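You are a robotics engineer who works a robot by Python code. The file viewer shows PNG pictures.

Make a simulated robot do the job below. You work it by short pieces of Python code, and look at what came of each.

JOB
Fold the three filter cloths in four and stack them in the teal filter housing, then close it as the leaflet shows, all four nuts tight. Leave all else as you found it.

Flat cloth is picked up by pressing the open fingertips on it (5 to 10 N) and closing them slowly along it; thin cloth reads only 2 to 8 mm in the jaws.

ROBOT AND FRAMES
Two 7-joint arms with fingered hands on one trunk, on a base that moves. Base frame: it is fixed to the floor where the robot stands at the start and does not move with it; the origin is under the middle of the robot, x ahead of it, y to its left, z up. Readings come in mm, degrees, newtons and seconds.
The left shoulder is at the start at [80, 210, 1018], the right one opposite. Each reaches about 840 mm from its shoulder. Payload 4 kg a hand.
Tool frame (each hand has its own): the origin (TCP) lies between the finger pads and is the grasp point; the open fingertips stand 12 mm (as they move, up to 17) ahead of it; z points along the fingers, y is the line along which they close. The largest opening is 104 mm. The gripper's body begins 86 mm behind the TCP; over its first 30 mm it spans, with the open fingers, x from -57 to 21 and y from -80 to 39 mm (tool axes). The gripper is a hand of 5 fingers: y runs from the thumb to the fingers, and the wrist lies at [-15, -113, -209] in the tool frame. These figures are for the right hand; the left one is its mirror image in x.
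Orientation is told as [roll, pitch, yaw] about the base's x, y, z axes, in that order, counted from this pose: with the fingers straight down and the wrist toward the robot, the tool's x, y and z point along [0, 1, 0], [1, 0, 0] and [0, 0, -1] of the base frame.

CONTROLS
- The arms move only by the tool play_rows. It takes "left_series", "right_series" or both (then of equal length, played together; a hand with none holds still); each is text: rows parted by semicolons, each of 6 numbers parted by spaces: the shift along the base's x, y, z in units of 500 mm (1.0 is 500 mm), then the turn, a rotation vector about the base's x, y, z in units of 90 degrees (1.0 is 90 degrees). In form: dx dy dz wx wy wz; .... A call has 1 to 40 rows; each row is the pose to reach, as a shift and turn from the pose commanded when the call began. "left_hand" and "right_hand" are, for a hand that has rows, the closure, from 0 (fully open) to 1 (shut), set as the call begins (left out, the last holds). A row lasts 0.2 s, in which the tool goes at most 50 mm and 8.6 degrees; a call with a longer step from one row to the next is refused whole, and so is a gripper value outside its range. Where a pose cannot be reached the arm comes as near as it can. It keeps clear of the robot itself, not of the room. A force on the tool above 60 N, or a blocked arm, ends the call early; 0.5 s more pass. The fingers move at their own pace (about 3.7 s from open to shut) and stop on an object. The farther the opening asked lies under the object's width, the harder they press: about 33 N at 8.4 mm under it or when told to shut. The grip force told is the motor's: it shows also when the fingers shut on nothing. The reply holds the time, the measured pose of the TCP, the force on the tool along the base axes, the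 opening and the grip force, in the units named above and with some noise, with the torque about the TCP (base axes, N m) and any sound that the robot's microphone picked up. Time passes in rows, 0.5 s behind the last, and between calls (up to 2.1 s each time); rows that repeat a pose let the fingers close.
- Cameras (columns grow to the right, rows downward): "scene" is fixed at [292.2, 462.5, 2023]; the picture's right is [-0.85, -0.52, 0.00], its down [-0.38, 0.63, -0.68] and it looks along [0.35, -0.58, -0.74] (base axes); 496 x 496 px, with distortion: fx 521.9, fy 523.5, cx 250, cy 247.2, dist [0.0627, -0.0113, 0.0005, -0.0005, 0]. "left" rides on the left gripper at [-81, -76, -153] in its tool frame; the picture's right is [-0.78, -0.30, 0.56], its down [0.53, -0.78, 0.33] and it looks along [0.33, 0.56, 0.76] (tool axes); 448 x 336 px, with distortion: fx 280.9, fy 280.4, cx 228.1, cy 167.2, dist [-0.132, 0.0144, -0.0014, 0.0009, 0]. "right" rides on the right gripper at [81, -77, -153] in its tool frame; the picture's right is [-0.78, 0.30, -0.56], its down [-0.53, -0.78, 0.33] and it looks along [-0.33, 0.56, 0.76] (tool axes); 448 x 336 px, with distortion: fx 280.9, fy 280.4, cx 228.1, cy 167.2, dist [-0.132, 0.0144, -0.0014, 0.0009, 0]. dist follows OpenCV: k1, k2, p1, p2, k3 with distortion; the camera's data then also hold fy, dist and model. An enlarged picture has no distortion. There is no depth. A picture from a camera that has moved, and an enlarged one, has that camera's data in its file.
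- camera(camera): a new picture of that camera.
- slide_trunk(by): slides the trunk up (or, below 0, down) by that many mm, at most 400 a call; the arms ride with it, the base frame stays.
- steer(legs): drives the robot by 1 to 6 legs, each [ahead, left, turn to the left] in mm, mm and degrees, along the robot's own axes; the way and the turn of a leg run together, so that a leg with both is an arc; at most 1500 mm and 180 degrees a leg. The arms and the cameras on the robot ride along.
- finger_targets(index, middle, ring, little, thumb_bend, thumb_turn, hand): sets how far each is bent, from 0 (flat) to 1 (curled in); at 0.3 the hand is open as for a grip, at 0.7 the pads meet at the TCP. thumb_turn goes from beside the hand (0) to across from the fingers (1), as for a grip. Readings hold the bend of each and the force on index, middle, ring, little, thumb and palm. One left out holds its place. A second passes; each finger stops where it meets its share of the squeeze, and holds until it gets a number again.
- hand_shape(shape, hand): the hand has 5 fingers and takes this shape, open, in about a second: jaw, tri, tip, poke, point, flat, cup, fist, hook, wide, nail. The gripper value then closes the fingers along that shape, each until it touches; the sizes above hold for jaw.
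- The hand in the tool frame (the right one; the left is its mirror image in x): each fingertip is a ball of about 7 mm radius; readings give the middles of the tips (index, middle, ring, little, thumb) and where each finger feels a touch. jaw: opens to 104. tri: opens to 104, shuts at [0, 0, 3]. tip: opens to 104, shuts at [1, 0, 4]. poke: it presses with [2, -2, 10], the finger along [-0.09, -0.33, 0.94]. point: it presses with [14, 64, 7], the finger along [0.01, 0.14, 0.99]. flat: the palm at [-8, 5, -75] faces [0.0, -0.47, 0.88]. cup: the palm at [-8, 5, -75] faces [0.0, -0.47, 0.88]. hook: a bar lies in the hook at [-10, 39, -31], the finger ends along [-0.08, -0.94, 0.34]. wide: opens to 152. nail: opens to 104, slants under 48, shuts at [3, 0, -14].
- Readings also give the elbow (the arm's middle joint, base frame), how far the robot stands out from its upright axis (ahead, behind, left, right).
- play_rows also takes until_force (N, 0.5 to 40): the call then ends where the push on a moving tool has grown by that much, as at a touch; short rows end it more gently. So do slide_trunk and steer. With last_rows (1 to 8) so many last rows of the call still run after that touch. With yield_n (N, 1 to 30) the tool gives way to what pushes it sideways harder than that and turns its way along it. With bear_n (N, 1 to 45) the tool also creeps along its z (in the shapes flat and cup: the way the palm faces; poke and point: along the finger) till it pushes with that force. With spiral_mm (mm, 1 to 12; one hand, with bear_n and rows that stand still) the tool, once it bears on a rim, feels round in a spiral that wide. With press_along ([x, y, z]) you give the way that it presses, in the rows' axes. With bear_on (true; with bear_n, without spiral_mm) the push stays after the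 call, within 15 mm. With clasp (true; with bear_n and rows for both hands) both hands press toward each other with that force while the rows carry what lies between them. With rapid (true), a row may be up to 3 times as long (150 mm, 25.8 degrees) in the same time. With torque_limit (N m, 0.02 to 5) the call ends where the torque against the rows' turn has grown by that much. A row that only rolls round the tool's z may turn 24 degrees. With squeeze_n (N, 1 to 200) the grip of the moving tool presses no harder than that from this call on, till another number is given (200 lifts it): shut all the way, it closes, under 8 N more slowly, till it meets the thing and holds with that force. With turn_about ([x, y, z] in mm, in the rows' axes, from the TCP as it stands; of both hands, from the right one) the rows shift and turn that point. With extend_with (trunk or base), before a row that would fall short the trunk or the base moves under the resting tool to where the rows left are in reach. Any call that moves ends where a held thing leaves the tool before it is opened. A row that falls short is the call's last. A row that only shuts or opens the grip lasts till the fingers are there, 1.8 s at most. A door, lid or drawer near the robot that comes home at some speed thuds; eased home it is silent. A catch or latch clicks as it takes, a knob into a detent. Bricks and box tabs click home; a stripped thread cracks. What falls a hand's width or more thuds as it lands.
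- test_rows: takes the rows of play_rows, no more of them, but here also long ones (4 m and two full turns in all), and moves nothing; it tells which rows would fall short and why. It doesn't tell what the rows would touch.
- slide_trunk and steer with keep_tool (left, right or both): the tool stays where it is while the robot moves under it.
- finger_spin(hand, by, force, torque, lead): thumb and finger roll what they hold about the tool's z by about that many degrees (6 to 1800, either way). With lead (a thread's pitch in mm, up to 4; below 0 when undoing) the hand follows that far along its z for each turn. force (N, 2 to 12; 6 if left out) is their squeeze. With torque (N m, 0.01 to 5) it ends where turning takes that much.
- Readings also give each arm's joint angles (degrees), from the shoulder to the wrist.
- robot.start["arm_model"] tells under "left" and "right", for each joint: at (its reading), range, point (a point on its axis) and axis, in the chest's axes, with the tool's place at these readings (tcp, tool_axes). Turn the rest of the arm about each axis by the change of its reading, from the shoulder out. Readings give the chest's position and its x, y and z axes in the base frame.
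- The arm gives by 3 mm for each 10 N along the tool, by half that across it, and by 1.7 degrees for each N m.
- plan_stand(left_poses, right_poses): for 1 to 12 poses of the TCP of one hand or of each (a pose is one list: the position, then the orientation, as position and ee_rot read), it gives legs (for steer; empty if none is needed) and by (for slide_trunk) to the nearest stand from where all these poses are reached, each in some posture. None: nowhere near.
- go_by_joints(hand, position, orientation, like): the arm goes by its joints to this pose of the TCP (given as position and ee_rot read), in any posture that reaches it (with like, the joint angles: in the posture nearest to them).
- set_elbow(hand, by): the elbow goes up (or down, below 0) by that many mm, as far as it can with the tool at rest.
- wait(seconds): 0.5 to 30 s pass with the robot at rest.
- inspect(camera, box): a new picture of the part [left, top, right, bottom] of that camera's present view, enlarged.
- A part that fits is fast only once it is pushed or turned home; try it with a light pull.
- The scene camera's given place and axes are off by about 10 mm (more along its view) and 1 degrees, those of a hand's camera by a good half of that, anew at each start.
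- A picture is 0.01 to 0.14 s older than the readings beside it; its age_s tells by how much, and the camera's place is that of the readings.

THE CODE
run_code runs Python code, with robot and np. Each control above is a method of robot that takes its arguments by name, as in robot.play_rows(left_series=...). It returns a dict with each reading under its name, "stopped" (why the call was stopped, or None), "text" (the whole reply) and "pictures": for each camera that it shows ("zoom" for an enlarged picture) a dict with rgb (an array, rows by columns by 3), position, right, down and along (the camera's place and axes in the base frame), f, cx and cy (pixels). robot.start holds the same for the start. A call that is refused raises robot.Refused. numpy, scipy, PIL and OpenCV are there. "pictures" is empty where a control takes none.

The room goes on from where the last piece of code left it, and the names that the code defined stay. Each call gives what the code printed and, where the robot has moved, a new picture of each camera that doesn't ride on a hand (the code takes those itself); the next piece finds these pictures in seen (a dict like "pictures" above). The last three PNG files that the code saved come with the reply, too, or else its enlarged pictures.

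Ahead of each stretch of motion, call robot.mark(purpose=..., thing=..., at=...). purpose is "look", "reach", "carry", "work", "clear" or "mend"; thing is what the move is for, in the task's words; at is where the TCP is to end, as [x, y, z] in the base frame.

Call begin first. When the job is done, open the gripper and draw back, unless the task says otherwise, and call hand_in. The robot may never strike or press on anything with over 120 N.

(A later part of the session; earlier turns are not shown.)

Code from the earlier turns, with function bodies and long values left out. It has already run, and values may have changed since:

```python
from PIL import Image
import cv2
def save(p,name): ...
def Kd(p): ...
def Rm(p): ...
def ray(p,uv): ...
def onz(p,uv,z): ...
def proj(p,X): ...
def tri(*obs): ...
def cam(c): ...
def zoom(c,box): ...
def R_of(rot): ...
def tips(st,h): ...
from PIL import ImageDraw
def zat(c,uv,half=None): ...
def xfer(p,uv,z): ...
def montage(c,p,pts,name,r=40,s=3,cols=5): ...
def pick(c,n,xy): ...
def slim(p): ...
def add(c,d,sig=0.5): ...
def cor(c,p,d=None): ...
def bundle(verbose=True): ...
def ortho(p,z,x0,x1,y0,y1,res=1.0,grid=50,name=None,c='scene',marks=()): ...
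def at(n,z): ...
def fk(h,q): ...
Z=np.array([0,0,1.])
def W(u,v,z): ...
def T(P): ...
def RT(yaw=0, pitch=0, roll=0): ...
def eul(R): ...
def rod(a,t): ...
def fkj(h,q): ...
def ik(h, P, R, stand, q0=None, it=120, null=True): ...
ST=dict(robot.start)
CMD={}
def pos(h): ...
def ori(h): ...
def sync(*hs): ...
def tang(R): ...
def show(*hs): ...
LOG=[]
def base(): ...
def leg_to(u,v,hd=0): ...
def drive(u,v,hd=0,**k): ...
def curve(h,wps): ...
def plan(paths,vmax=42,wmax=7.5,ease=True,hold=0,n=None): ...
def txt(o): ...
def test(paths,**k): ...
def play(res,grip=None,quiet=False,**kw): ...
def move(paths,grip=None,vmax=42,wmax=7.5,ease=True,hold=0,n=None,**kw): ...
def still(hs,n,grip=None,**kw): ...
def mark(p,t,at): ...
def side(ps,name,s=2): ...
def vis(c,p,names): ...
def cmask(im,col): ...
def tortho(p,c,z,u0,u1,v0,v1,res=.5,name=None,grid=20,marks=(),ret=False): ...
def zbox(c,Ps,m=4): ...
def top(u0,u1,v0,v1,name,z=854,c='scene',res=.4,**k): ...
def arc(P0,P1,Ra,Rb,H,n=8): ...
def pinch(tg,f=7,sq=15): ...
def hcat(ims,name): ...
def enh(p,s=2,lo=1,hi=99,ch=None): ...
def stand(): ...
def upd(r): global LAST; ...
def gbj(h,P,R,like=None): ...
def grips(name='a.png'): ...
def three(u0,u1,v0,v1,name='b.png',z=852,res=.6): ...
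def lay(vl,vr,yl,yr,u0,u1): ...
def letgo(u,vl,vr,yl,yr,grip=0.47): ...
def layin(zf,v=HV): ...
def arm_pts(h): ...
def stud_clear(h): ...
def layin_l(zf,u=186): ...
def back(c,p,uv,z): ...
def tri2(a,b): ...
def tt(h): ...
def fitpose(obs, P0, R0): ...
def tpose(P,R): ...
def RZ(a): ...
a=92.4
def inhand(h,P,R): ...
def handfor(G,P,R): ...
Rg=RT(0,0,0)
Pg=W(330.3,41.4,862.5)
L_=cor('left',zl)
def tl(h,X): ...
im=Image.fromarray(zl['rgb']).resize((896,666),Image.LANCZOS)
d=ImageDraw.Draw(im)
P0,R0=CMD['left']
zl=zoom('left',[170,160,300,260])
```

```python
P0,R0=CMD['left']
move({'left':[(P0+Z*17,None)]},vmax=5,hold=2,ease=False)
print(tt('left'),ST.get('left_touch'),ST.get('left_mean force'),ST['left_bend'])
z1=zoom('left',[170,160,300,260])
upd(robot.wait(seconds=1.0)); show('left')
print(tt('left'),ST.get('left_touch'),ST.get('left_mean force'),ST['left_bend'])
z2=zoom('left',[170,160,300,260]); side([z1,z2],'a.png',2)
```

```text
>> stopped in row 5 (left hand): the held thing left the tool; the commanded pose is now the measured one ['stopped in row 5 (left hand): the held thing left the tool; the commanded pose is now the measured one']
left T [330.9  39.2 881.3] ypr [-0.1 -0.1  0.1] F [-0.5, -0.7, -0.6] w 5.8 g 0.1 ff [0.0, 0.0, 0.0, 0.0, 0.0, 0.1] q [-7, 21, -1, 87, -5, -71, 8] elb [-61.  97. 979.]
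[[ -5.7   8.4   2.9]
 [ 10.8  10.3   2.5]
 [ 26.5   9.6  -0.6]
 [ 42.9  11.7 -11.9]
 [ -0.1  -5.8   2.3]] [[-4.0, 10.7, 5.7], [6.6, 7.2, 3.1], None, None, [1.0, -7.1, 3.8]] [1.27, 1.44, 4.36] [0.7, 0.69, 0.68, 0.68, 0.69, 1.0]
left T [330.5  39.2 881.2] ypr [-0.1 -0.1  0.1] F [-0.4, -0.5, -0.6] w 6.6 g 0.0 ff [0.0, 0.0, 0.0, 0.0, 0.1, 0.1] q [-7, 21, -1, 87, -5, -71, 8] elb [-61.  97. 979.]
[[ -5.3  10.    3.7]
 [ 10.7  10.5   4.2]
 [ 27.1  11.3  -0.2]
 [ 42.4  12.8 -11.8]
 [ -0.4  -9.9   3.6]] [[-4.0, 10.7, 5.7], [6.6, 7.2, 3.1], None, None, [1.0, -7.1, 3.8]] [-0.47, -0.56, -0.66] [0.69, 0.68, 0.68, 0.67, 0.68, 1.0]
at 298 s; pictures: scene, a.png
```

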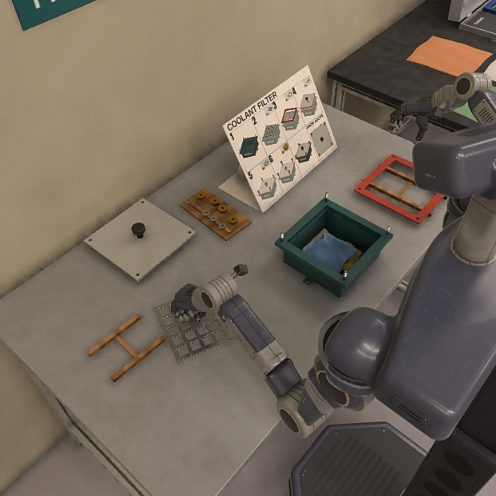

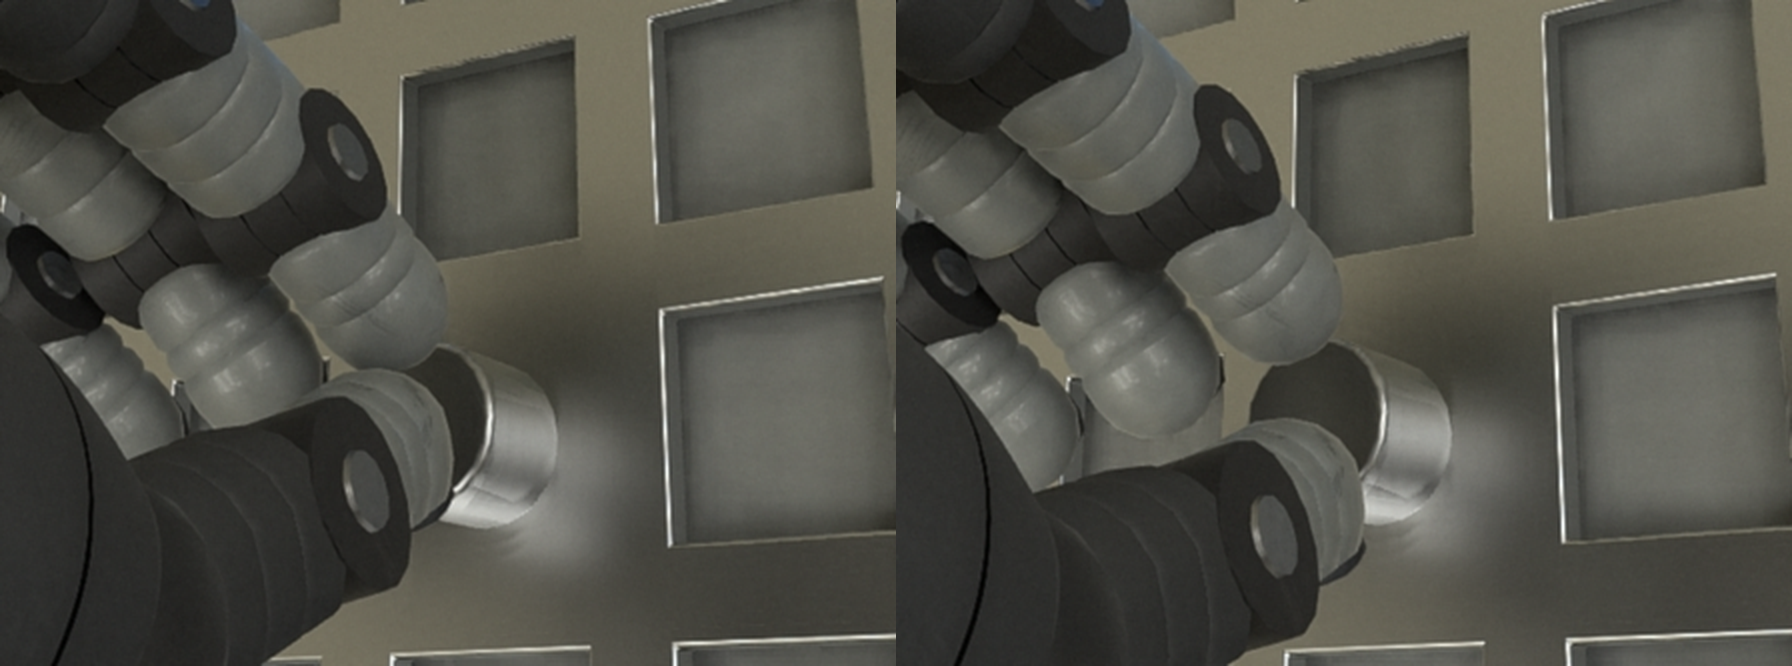

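```python
sync('left'); P0,R0=CMD['left']
Pg=W(330.8,39.6,866.8)
move({'left':[(P0+Z*0.5,Rg),(Pg,Rg)]},vmax=4,grip=0.78,ease=True)
z1=zoom('left',[170,160,300,260])
still(['left'],6,grip=0.985,squeeze_n=200)
print(tt('left'),ST.get('left_touch'),ST.get('left_mean force'),ST['left_bend'])
z2=zoom('left',[170,160,300,260]); side([z1,z2],'a.png',2)
```

```text
left T [331.2  39.6 867.1] ypr [-0.1 -0.1  0.1] F [0.1, -1.7, 1.6] w 24.1 g 0.0 ff [0.1, 0.0, 0.1, 0.0, 0.0, 0.1] q [-7, 20, -1, 86, -5, -69, 9] elb [-65.  98. 978.]
left T [330.9  39.6 867.4] ypr [-0.2 -0.   0.1] F [-1.3, -0.6, 0.9] w 6.5 g 23.3 ff [14.8, 10.6, 0.0, 0.1, 19.9, 0.0] q [-7, 20, -1, 86, -5, -69, 8] elb [-65.  98. 978.]
[[ -4.8  13.3   3.8]
 [ 10.9   8.1   4.2]
 [ 27.9   5.1  -0.6]
 [ 43.1   5.4 -13.9]
 [  0.3 -12.8   2.6]] [[-2.5, 9.4, 4.4], [8.0, 5.8, 6.1], None, None, [0.0, -8.0, 2.0]] [-0.59, -1.15, 1.25] [0.65, 0.69, 0.71, 0.71, 0.65, 1.0]
at 302 s; pictures: scene, a.png
```

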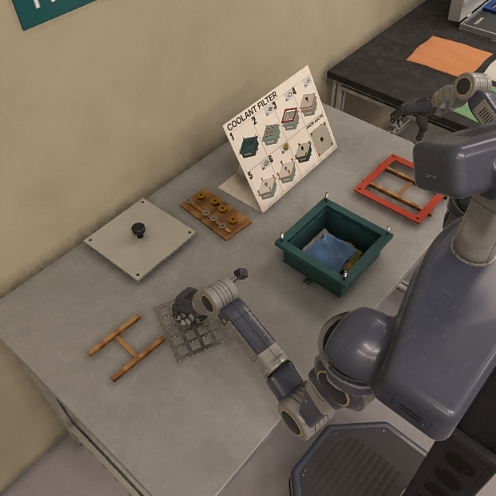

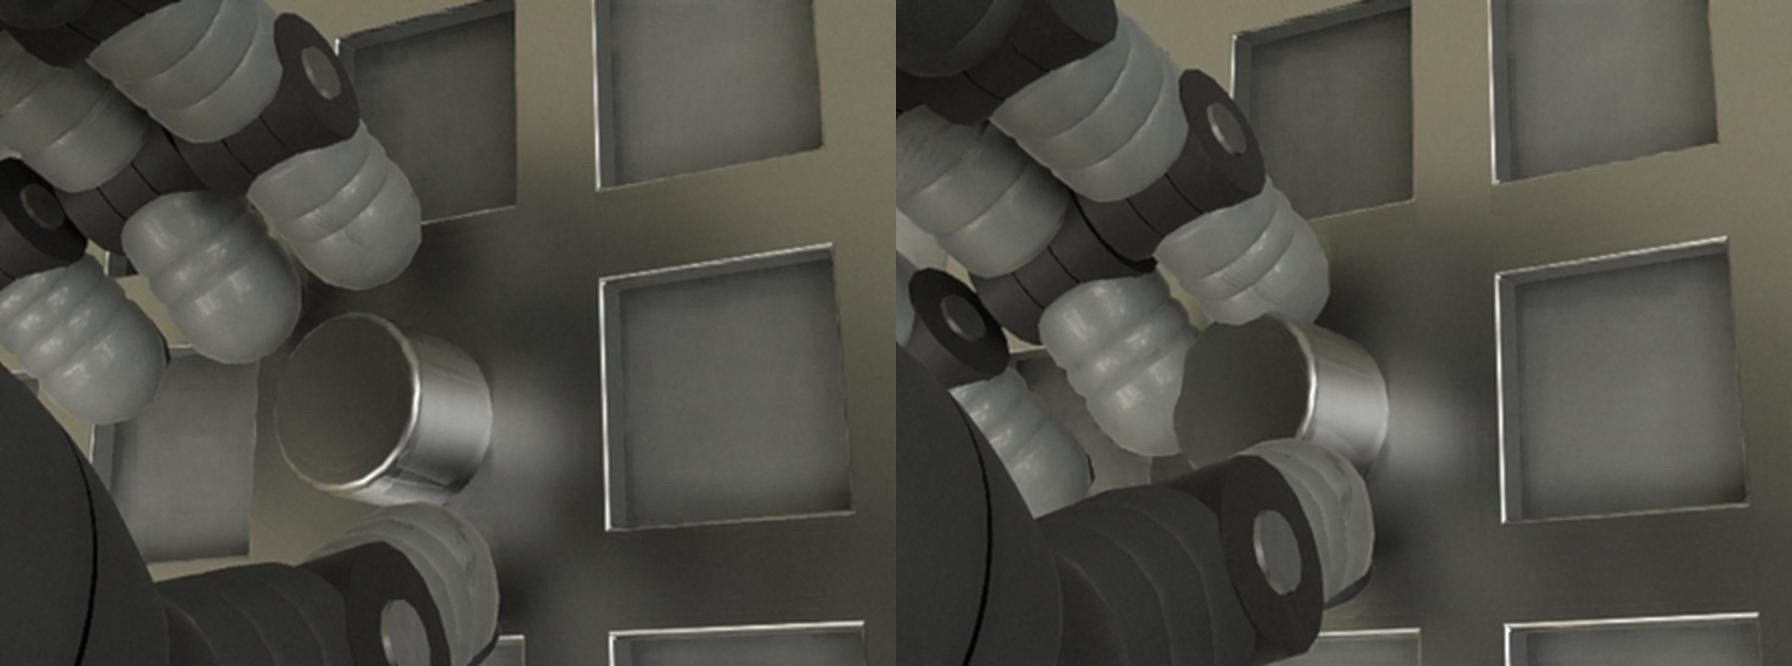

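```python
P0,R0=CMD['left']
move({'left':[(P0+Z*12,None)]},vmax=4,hold=4,ease=False)
print(tt('left'),ST.get('left_touch'),ST.get('left_mean force'),ST['left_bend'])
z2=zoom('left',[170,160,300,260]); pl=cam('left'); side([z2,pl],'a.png',2)
```

```text
left T [330.9  40.2 878.7] ypr [-0.1 -0.1  0.1] F [-0.1, -1.9, -7.5] w 5.2 g 33.0 ff [18.9, 9.6, 0.0, 0.0, 27.2, 0.1] q [-7, 21, -1, 87, -5, -71, 8] elb [-62.  97. 979.]
[[ -5.5  12.4   5.6]
 [ 10.7   9.5   4.1]
 [ 27.9   5.1  -0.6]
 [ 43.1   5.4 -13.9]
 [  0.3 -11.2   2.3]] [[-3.8, 9.6, 3.8], [7.5, 5.8, 4.7], None, None, [-0.4, -6.9, 2.0]] [-0.15, -1.63, -7.42] [0.64, 0.69, 0.71, 0.71, 0.65, 1.0]
at 304 s; pictures: scene, a.png
```

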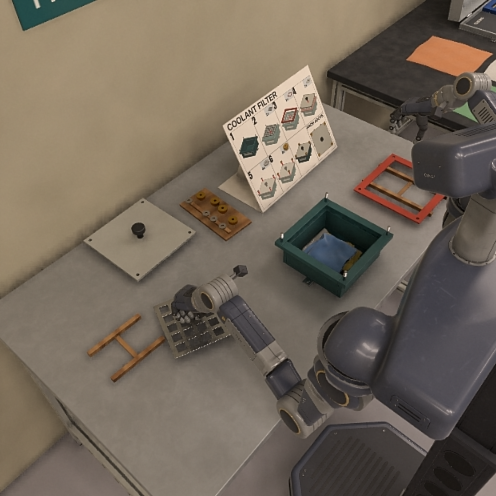

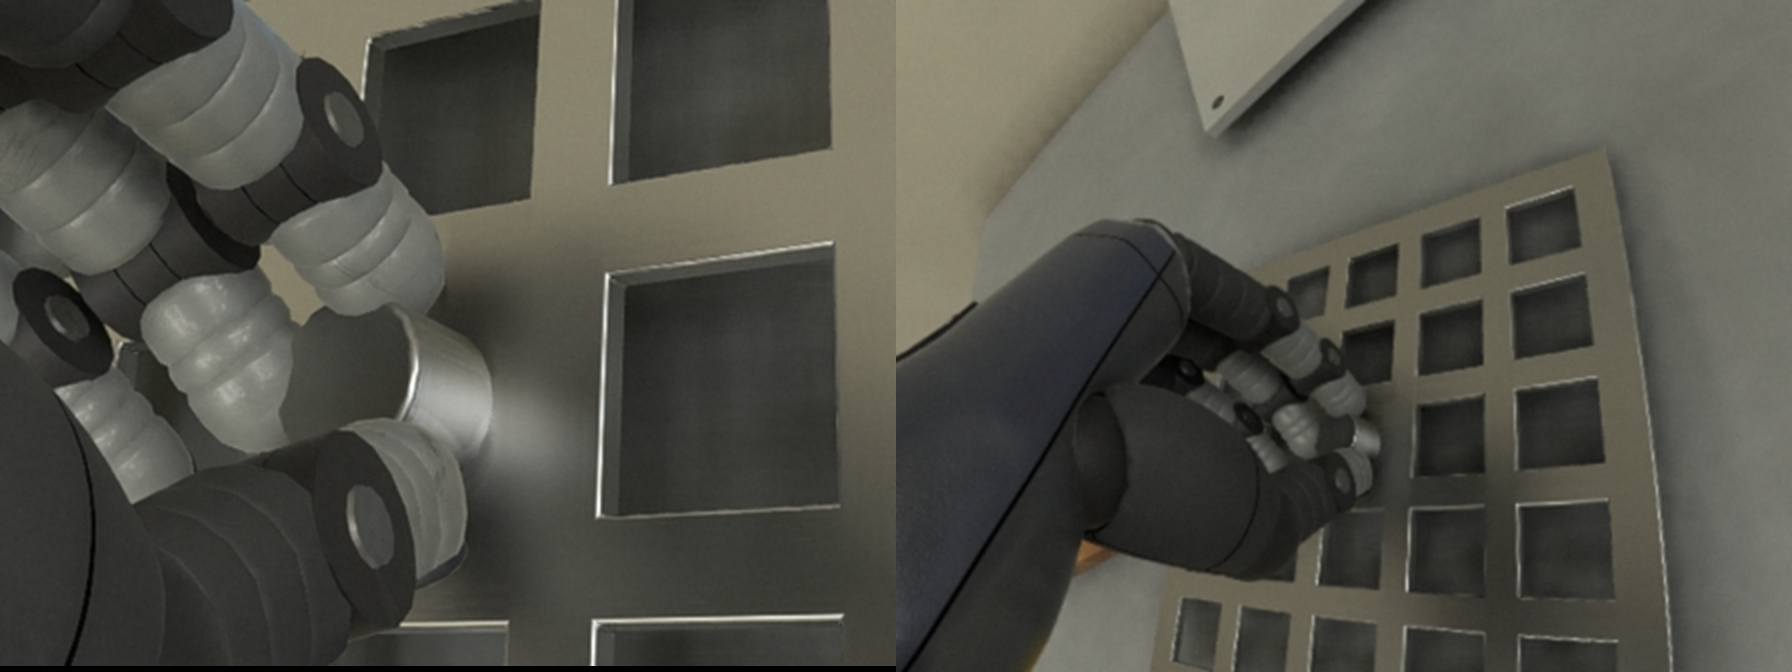

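```python
zA=z2
P0,R0=CMD['left']
mark('carry','grid',W(189,-362,939))
move({'left':[(W(315,15,890),RT(-12,0,0)),(W(250,-85,900),RT(-50,0,0))]},vmax=16,wmax=4.5)
print(tt('left'),ST.get('left_touch'),ST['left_bend'])
z2=zoom('left',[170,160,300,260]); side([zA,z2],'a.png',2)
pl=cam('left'); Pp=pos('left')-Z*11
zs=zbox('scene',[Pp+np.array([i*120,j*120,0]) for i in(1,-1) for j in(1,-1)]); side([pl,zs],'b.png',2)
```

```text
left T [250.2 -84.8 899.8] ypr [-50.1   0.1  -0.2] F [-0.5, -1.3, -5.4] w 4.8 g 32.7 ff [22.2, 8.5, 0.0, 0.0, 23.8, 0.0] q [-9, 19, -8, 94, 22, -80, -30] elb [-69.  98. 976.]
[[ -8.1  13.    4.7]
 [ 12.1   3.7   2.1]
 [ 27.9   5.1  -0.6]
 [ 43.1   5.4 -13.9]
 [  0.1  -9.5   1. ]] [[-5.9, 10.8, 4.2], [7.0, 4.0, 2.3], None, None, [0.0, -5.4, 2.1]] [0.64, 0.71, 0.71, 0.71, 0.66, 1.0]
at 307 s; pictures: scene, a.png, b.png
```

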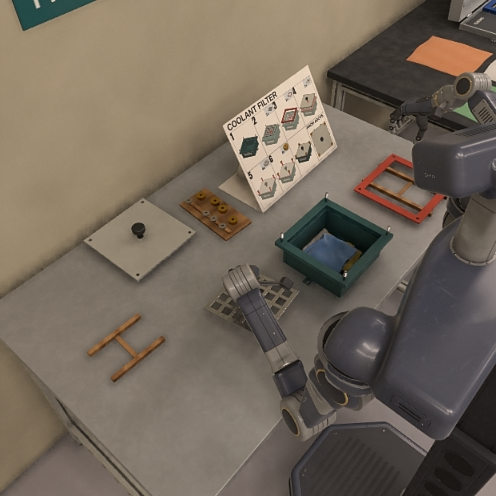

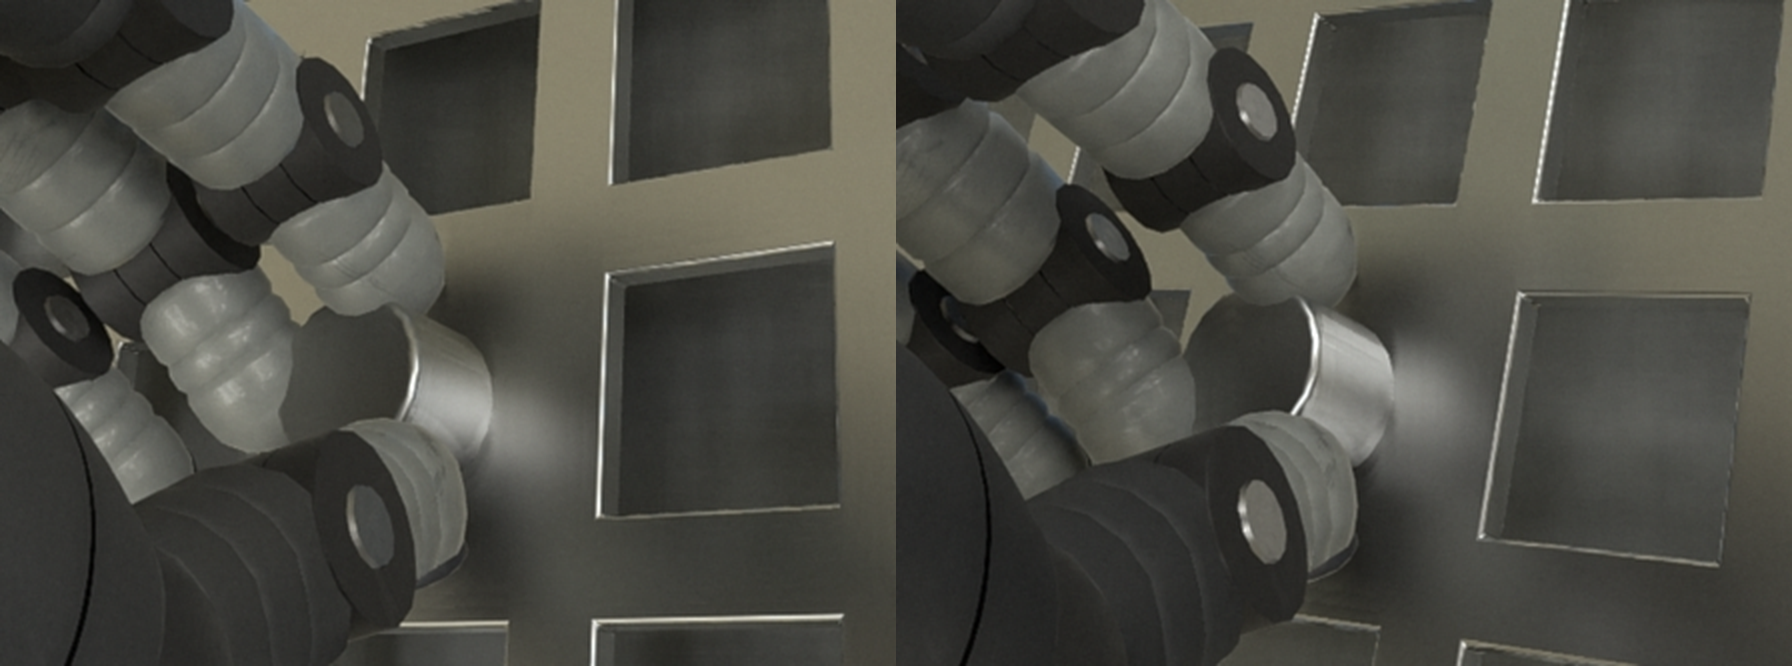

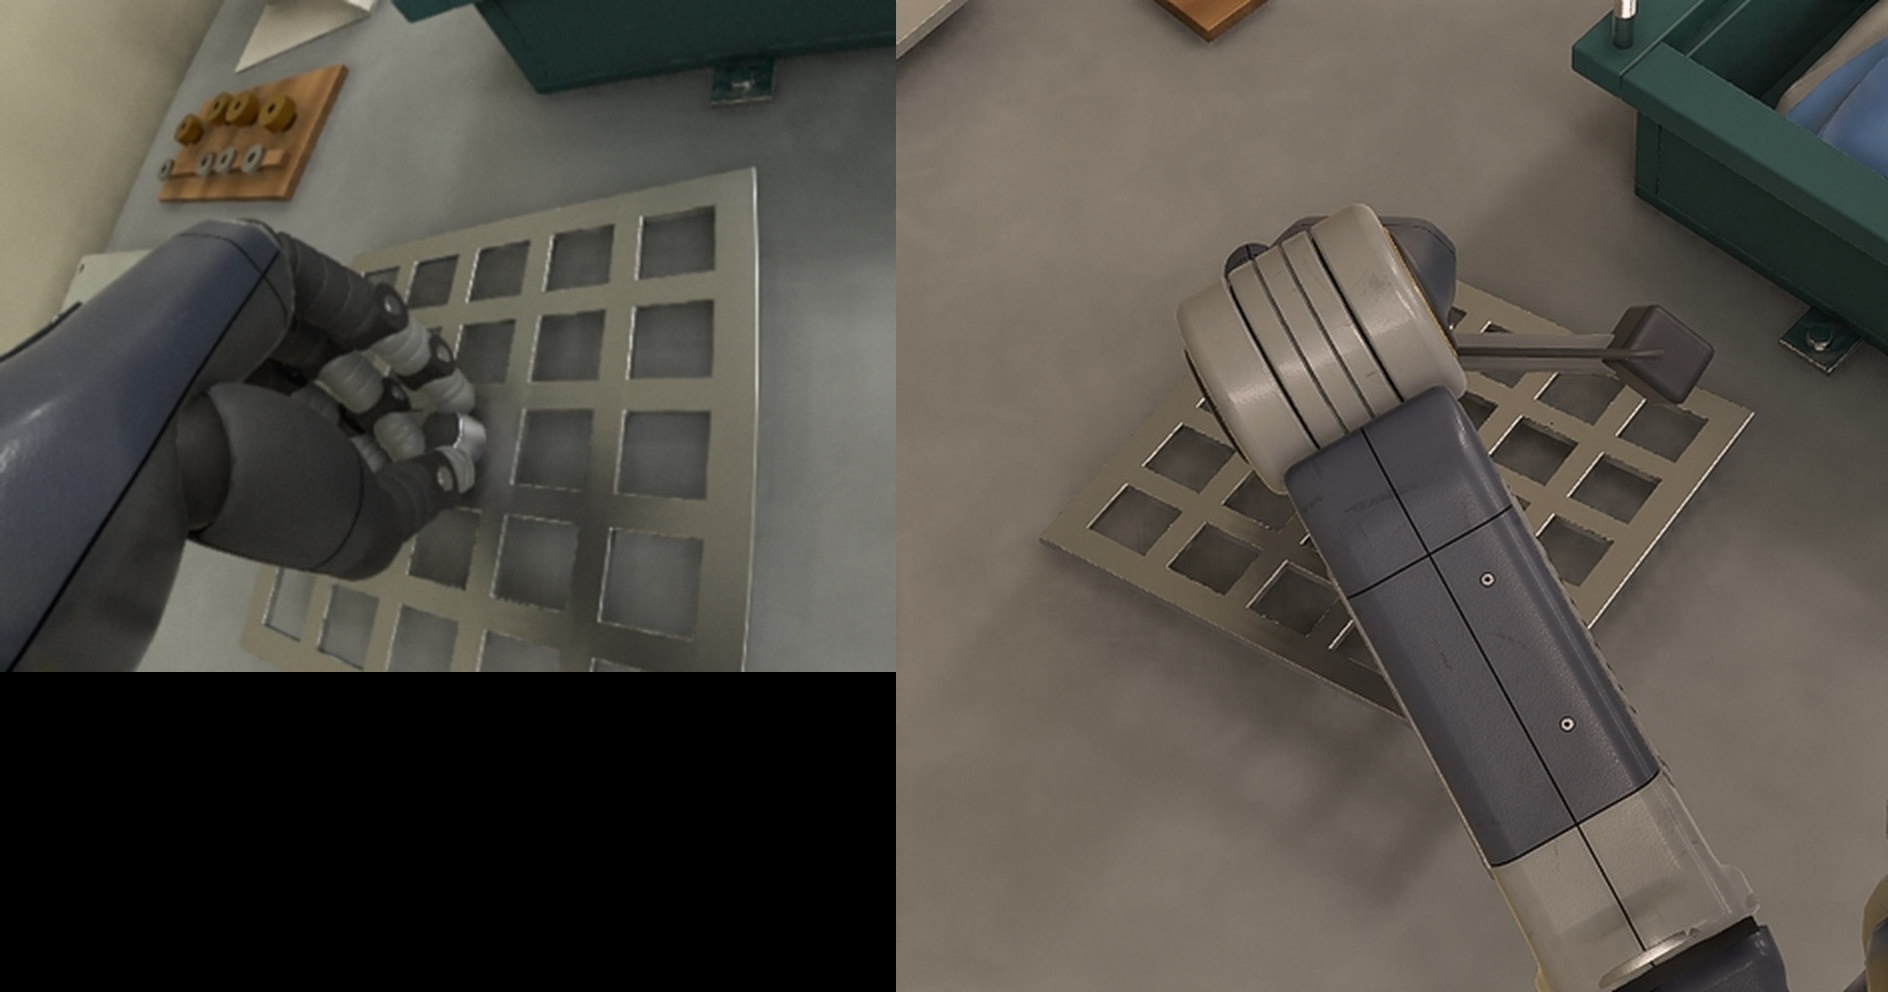

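```python
L_,S_=cor('left',pl),cor('scene',zs)
# name corners in a frame with yaw about -80
obs=[(L_,np.array([755,168])/2,(a,-a,0)),(L_,np.array([241,641])/2,(-a,a,0)),
 (S_,np.array([1042-896,539])/2,(-a,a,0)),(S_,np.array([1753-896,410])/2,(a,-a,0))]
hole=lambda i,j,si,sj:(i*33.5+si*11.5,j*33.5+sj*11.5,0)
obs+=[(L_,np.array([715,206])/2,hole(2,-2,1,-1)),(L_,np.array([637,281])/2,hole(2,-2,-1,1)),(L_,np.array([709,412])/2,hole(0,-2,1,-1)),(L_,np.array([599,621])/2,hole(-1,-2,-1,1)),(L_,np.array([466,303])/2,hole(2,0,-1,1))]
Pg_,Rg_,e=fitpose(obs,pos('left')-Z*11,RZ(-80)); print(tpose(Pg_,Rg_),e, np.degrees(np.arccos(Rg_[2,2])), tl('left',Pg_))
zB=z2
upd(robot.wait(seconds=1.0)); show('left'); print(tt('left'),ST.get('left_touch'))
z2=zoom('left',[170,160,300,260]); side([zB,z2],'a.png',2)
```

```text
(array([250.9, -84.9, 886.7]), array([-81.7,   4.1,  -2.9])) [1.1 1.7 1.5 1.3 1.4 0.2 1.4 0.8 1. ] 5.067812757314429 [ 0.6  0.5 13.1]
left T [250.3 -84.7 899.8] ypr [-50.    0.1  -0.2] F [-0.7, -1.3, -5.6] w 4.5 g 32.9 ff [25.0, 12.2, 0.1, 0.1, 24.0, 0.0] q [-9, 19, -8, 94, 22, -80, -30] elb [-69.  98. 976.]
[[ -8.5  14.2   4.5]
 [ 11.4   4.    2.4]
 [ 27.9   5.1  -0.6]
 [ 43.1   5.4 -13.9]
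 [ -1.  -10.2   1.1]] [[-6.9, 11.3, 4.1], [6.9, 4.8, 3.0], None, None, [-1.4, -5.7, 2.0]]
at 308 s; pictures: scene, a.png
```

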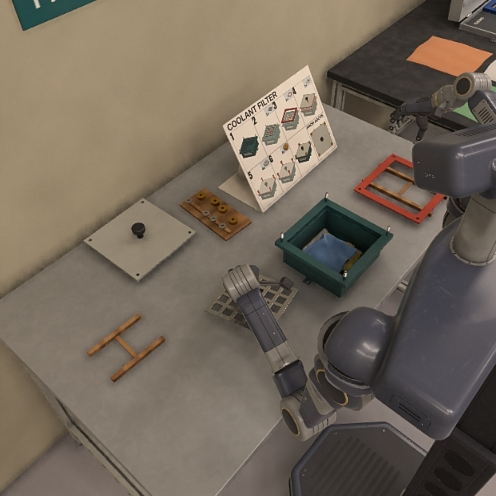

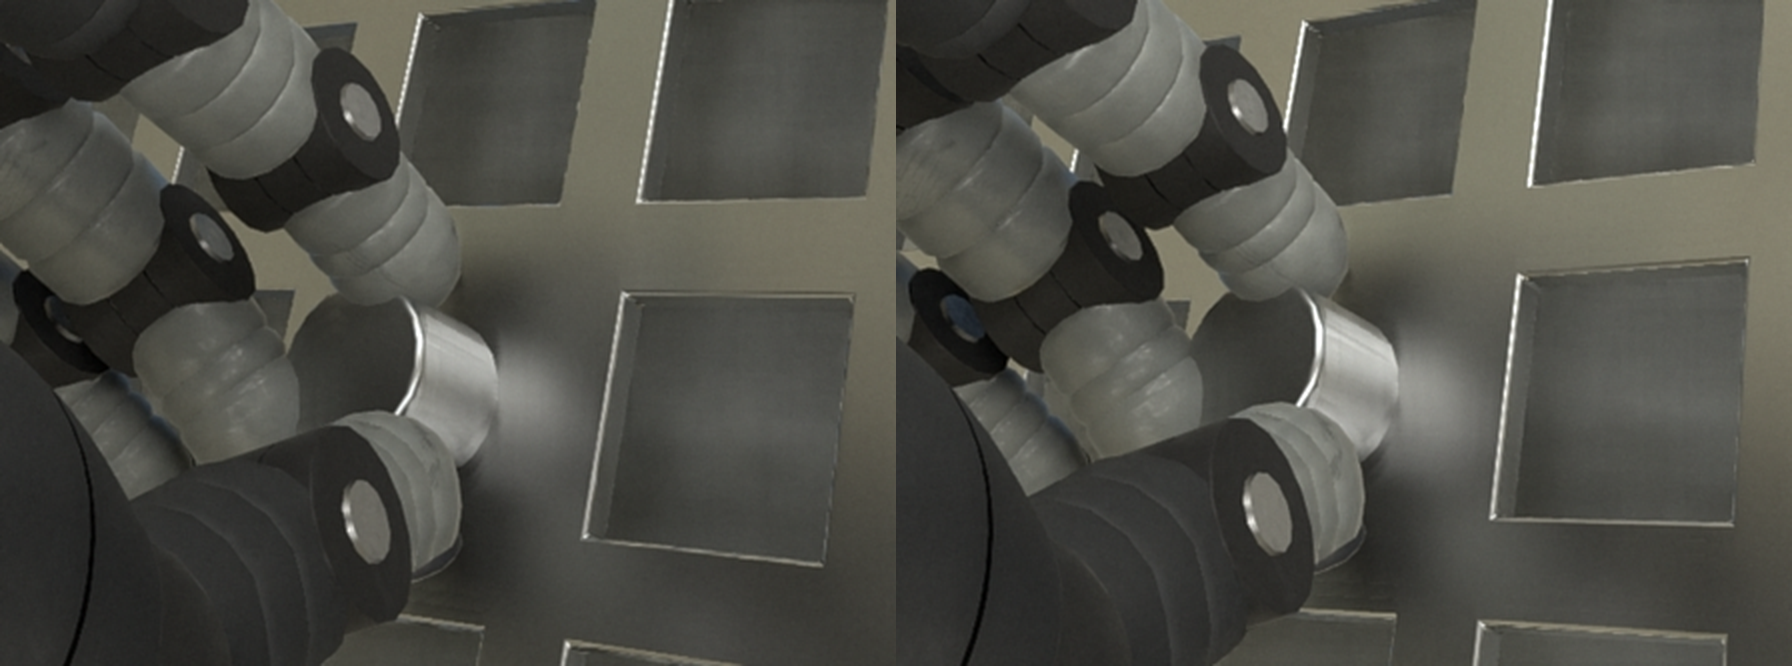

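```python
zs_=[zoom('left',[170,160,300,260])]
for i in range(2):
    upd(robot.wait(seconds=1.0)); show('left'); print(ST['time_s'],tt('left')[[0,1,4]].tolist(),ST['left_bend'])
    zs_.append(zoom('left',[170,160,300,260]))
side(zs_,'a.png',1.5)
def flow(p,q,box):
    A=cv2.cvtColor(p['rgb'],cv2.COLOR_RGB2GRAY).astype(np.float32);B=cv2.cvtColor(q['rgb'],cv2.COLOR_RGB2GRAY).astype(np.float32)
    x0,y0,x1,y1=box; r=cv2.matchTemplate(B[max(y0-25,0):y1+25,max(x0-25,0):x1+25],A[y0:y1,x0:x1],cv2.TM_CCOEFF_NORMED); m=cv2.minMaxLoc(r); return (m[3][0]-min(25,x0),m[3][1]-min(25,y0)),round(m[1],2)
for p,q in zip([z2]+zs_,zs_):
    print([flow(p,q,b) for b in[(200,160,262,215),(300,120,330,150),(410,118,440,145),(285,240,315,275),(160,30,200,80),(165,230,210,280)]])
```

```text
left T [250.3 -84.7 899.8] ypr [-50.    0.1  -0.2] F [-0.5, -1.4, -5.6] w 4.6 g 32.1 ff [25.7, 11.3, 0.0, 0.0, 24.2, 0.0] q [-9, 19, -8, 94, 22, -80, -30] elb [-69.  98. 976.]
309.2 [[-7.0, 15.6, 5.0], [11.4, 4.0, 2.4], [-1.0, -10.2, 1.1]] [0.63, 0.71, 0.71, 0.71, 0.66, 1.0]
left T [250.3 -84.7 899.8] ypr [-50.    0.1  -0.2] F [-0.5, -1.4, -5.6] w 4.5 g 32.7 ff [25.6, 11.2, 0.1, 0.1, 24.2, 0.1] q [-9, 19, -8, 94, 22, -80, -30] elb [-69.  98. 976.]
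310.2 [[-7.0, 15.6, 5.0], [11.4, 4.0, 2.4], [-1.0, -10.2, 1.1]] [0.63, 0.71, 0.71, 0.71, 0.66, 1.0]
[((0, 0), 1.0), ((0, 0), 1.0), ((0, 0), 1.0), ((0, 0), 1.0), ((0, 0), 1.0), ((0, 0), 1.0)]
[((0, 0), 1.0), ((0, 1), 0.98), ((0, 1), 0.95), ((0, 0), 0.98), ((-1, 3), 0.86), ((0, 0), 1.0)]
[((-1, 0), 0.99), ((-1, 1), 0.93), ((-1, 1), 0.97), ((-1, 1), 0.97), ((0, 1), 0.97), ((-1, 0), 0.99)]
at 310 s; pictures: scene
```

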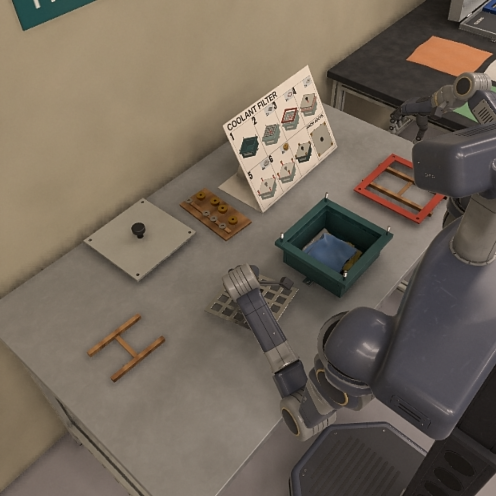

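```python
def gmodel(p=33.9,h=12.0,a=92.4):
    M={'c%d%d'%(i,j):(i*a,j*a,0) for i in(1,-1) for j in(1,-1)}
    for i in range(-2,3):
        for j in range(-2,3):
            if i or j:
                for si in(1,-1):
                    for sj in(1,-1): M[(i,j,si,sj)]=(i*p+si*h,j*p+sj*h,0)
    return M
def gedges(p=33.9,h=12.0,a=92.4):
    sq=lambda c,r:[(np.array([c[0]+r*x0,c[1]+r*y0,0]),np.array([c[0]+r*x1,c[1]+r*y1,0])) for (x0,y0),(x1,y1) in zip([(1,1),(1,-1),(-1,-1),(-1,1)],[(1,-1),(-1,-1),(-1,1),(1,1)])]
    E=sq((0,0),a)
    for i in range(-2,3):
        for j in range(-2,3):
            if i or j: E+=sq((i*p,j*p),h)
    return E
def overlay(c,p,items,s=2):
    q=cor(c,p); im=Image.fromarray(p['rgb']).resize((int(p['rgb'].shape[1]*s),int(p['rgb'].shape[0]*s)),Image.LANCZOS); d=ImageDraw.Draw(im,'RGBA')
    for P,R,E,col in items:
        for A,B in E:
            X=P+np.linspace(A,B,8)@R.T
            cc=(X-q['position'])@Rm(q)
            if (cc[:,2]<=0).any() or (np.hypot(cc[:,0],cc[:,1])/cc[:,2]>1.4).any(): continue
            uv=(proj(q,X)+.5)*s-.5; d.line([tuple(x) for x in uv],fill=col)
    return im
pl=cam('left'); zs=zbox('scene',[Pg_+np.array([i*120,j*120,0]) for i in(1,-1) for j in(1,-1)])
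side([pl],'a.png',4); side([zs],'b.png',3)
```

```text
at 310 s; pictures: a.png, b.png
```

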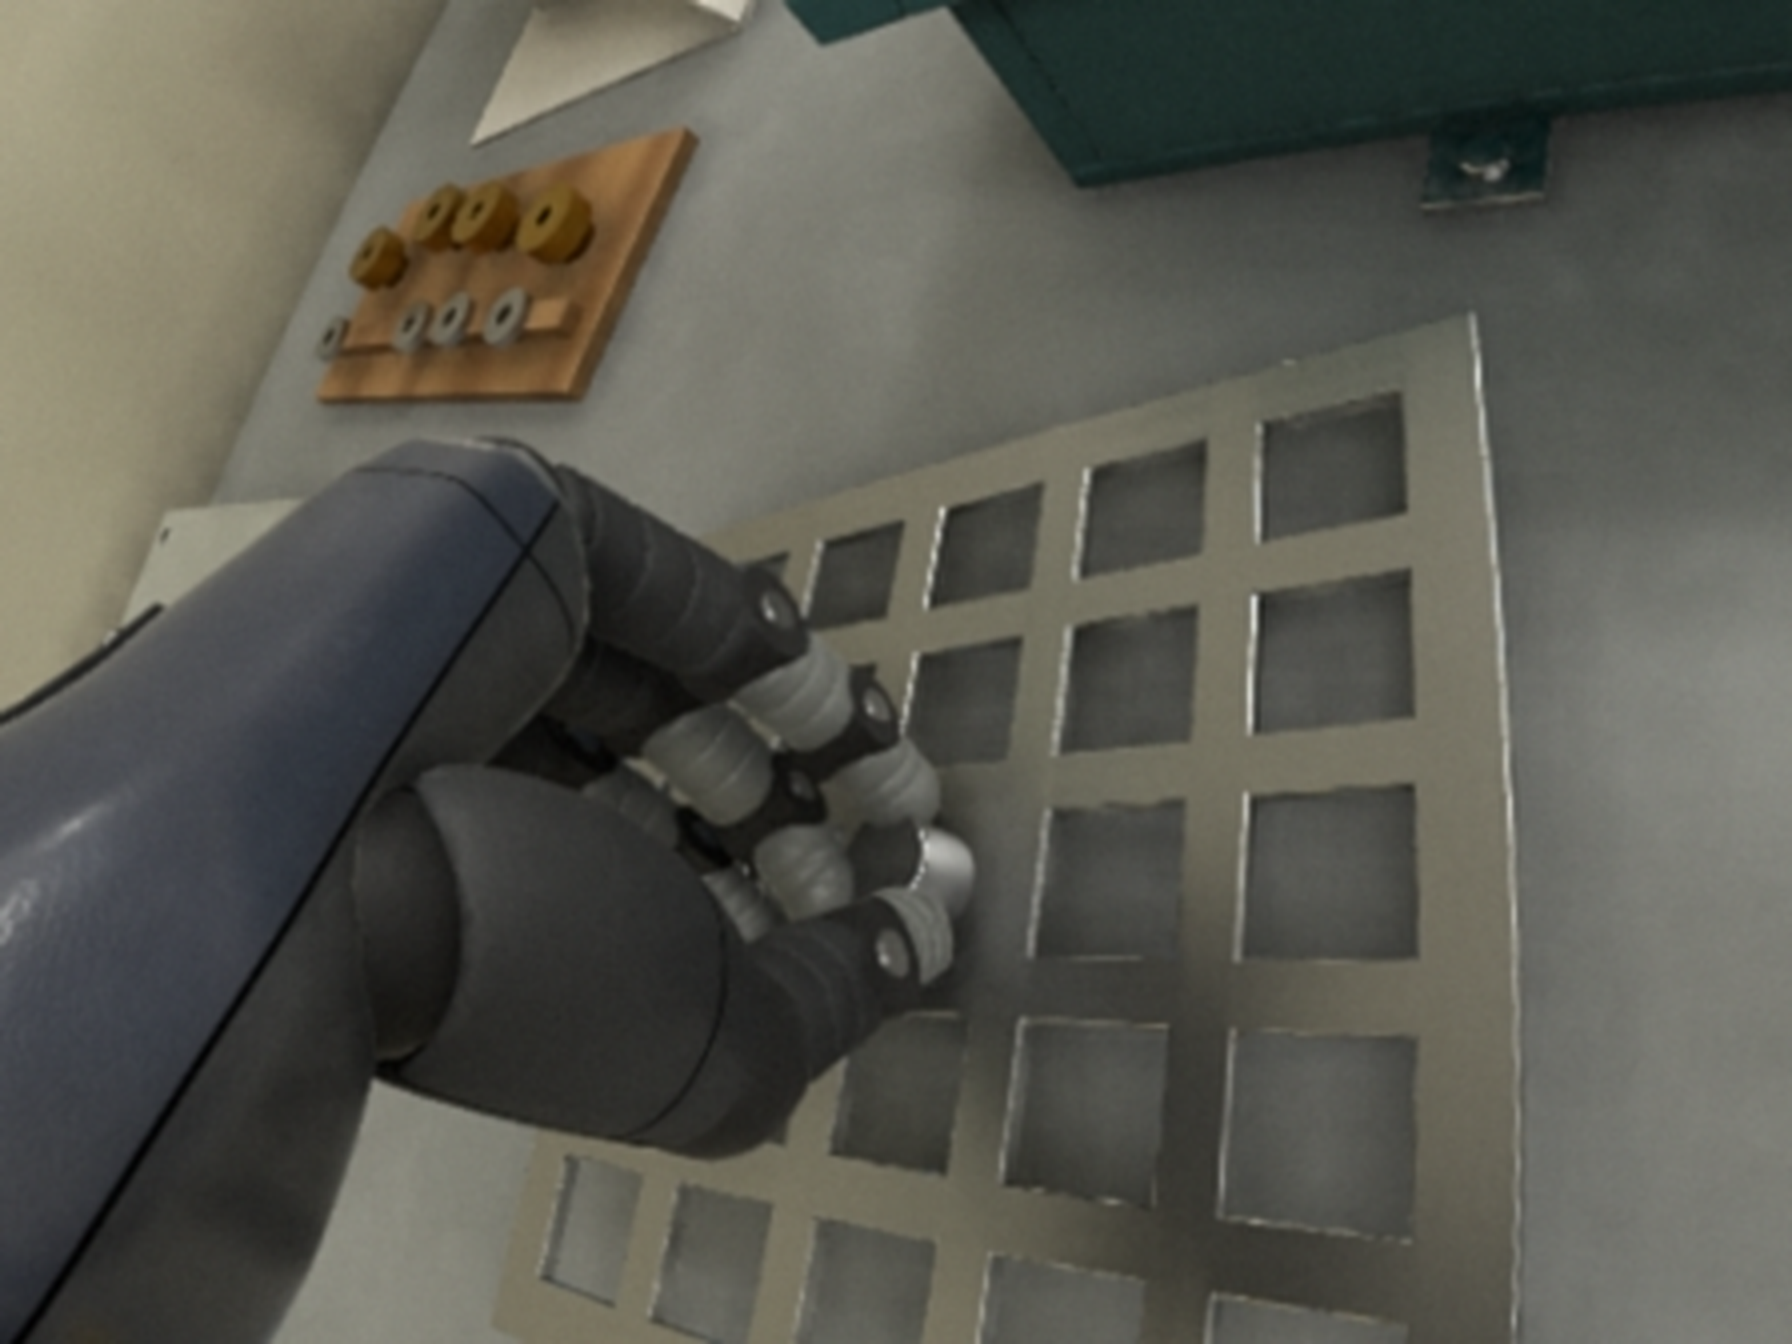

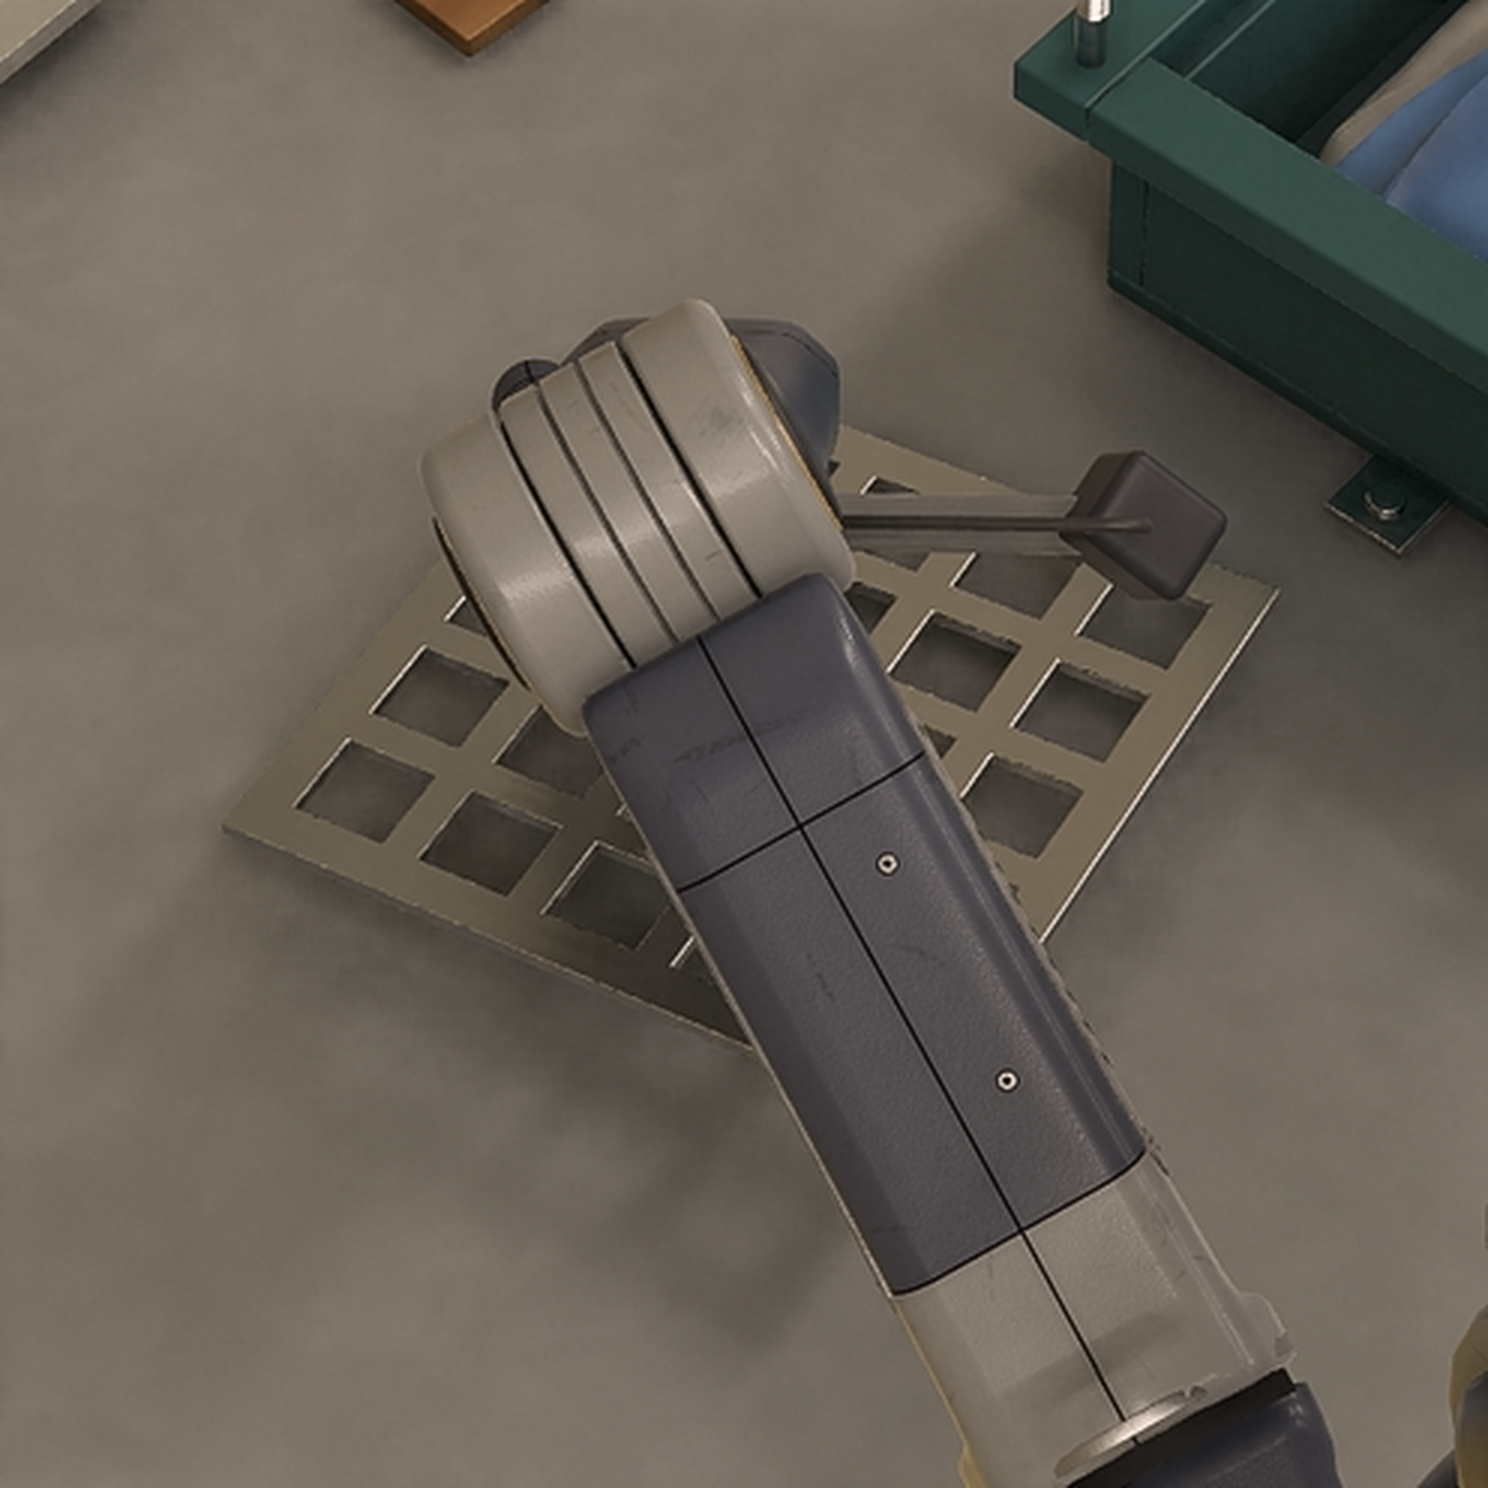

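```python
def px(xy,s,ox=0): return (np.array(xy,float)-[ox,0]+.5)/s-.5
L_,S_=cor('left',pl),cor('scene',zs)
Lp={'c1-1':(1474,312),'c-11':(491,1324),(2,-2,1,-1):(1402,391),(2,-2,-1,-1):(1408,514),(2,-2,-1,1):(1258,542),(2,-2,1,1):(1259,423),(2,0,1,-1):(1043,481),(2,0,-1,1):(927,609),(0,-2,1,-1):(1416,784),(0,-2,-1,-1):(1418,960),(0,-2,-1,1):(1238,960),(-1,-2,-1,-1):(1412,1241),(-1,-2,-1,1):(1221,1217),(-1,0,-1,1):(830,1155),(-2,2,1,1):(567,1155),(-2,2,-1,1):(541,1279),(2,1,1,-1):(905,520)}
Sp={'c-11':(222,827),'c1-1':(1280,587),(-2,2,-1,1):(296,808),(-2,2,1,-1):(434,774),(-1,2,1,1):(426,646),(-2,1,-1,-1):(508,896),(1,-2,-1,-1):(1106,762),(1,-2,1,-1):(1149,696),(2,-2,-1,-1):(1171,668)}
best=[]
for p_ in (33.2,33.6,34.0,34.4):
  for h_ in (11.5,12,12.5):
    M=gmodel(p_,h_); obs=[(L_,px(v,4),M[k]) for k,v in Lp.items()]+[(S_,px(v,3),M[k]) for k,v in Sp.items()]
    P_,R_,e=fitpose(obs,Pg_,Rg_); best.append((float((e**2).sum()),p_,h_,P_,R_,e))
b=min(best,key=lambda x:x[0]); print(b[:3],b[5],tpose(b[3],b[4]),tl('left',b[3]))
GP,GH=b[1],b[2]; M=gmodel(GP,GH)
for nm,obs in (('L',[(L_,px(v,4),M[k]) for k,v in Lp.items()]),('S',[(S_,px(v,3),M[k]) for k,v in Sp.items()])):
    P_,R_,e=fitpose(obs,b[3],b[4]); print(nm,tpose(P_,R_),e,tl('left',P_))
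Pg_,Rg_=b[3],b[4]; G=inhand('left',Pg_,Rg_)
Pf,Rf=handfor(G,W(189.2,-362.2,927),RZ(-89.6)); print(T(Pf),tang(Rf),ik('left',Pf,Rf,stand(),ST['left_joint angles']))
```

```text
(6.23, 34.0, 12) [0.1 0.8 0.2 0.1 0.3 0.6 0.2 0.4 0.4 0.3 0.4 0.2 0.3 0.2 0.7 0.2 0.3 1.2
 0.3 0.6 0.8 0.2 0.1 0.6 0.5 0.7] (array([251.1, -85.2, 886.6]), array([-78. ,   5.8,  -3.5])) [ 0.4  0.9 13.2]
L (array([251.1, -85.4, 887. ]), array([-78. ,   6.1,  -3.6])) [0.1 0.5 0.2 0.1 0.2 0.5 0.1 0.3 0.2 0.3 0.2 0.3 0.1 0.2 0.3 0.3 0.5] [ 0.2  1.  12.8]
S (array([249.4, -83.3, 889.7]), array([-77.7,   6. ,  -3.3])) [0.7 0.4 0.2 0.8 0.3 0.4 0.3 0.4 0.5] [ 0.3 -1.7 10.1]
[ 187.69069925 -360.23845818  939.95744996] [-61.83428549   6.87558986   0.17930186] (array([-32.,  40., -30.,  72.,  19., -64.,   0.]), np.float64(0.0), 51, array([  10.,   19., 1026.]))
at 310 s; pictures: none, as the robot has not moved
```

```python
sync('left')
move({'left':[handfor(G,W(240,-92,945),RZ(-82)),handfor(G,W(218,-122,992),RZ(-87)),handfor(G,W(196,-230,1000),RZ(-89.6)),handfor(G,W(189.5,-350,997),RZ(-89.6)),handfor(G,W(189.2,-362.2,975),RZ(-89.6)),handfor(G,W(189.2,-362.2,952),RZ(-89.6))]},vmax=22,wmax=2.5)
print(tt('left')[[0,1,4]].tolist(),ST['left_bend'])
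pl=cam('left'); zs=zoom('scene',[272,190,398,316])
Pp=pos('left')+ori('left')@G[0]; Rp=ori('left')@G[1]
def sq(r,z=0): return [(np.array([r*x0,r*y0,z]),np.array([r*x1,r*y1,z])) for (x0,y0),(x1,y1) in zip([(1,1),(1,-1),(-1,-1),(-1,1)],[(1,-1),(-1,-1),(-1,1),(1,1)])]
HP=W(189.2,-362.2,940); HR=RZ(0.4)
it=[(Pp,Rp,gedges(GP,GH),(255,0,0,130)),(HP,HR,sq(94.4)+sq(117.5),(0,255,255,130))]
overlay('left',pl,it,4).save('a.png'); overlay('scene',zs,it,3).save('b.png')
```

```text
left T [ 187.8 -360.3  965.2] ypr [-61.6   6.8   0.3] F [-0.4, -1.3, -5.4] w 3.9 g 32.9 ff [27.3, 15.5, 0.0, 0.0, 23.5, 0.1] q [-37, 40, -20, 75, 16, -69, -3] elb [-1.000e+00  3.000e+00  1.026e+03]
[[-6.1, 15.1, 5.1], [10.7, 5.8, 3.4], [0.5, -8.9, 1.3]] [0.63, 0.71, 0.71, 0.71, 0.66, 1.0]
at 315 s; pictures: scene, a.png, b.png
```

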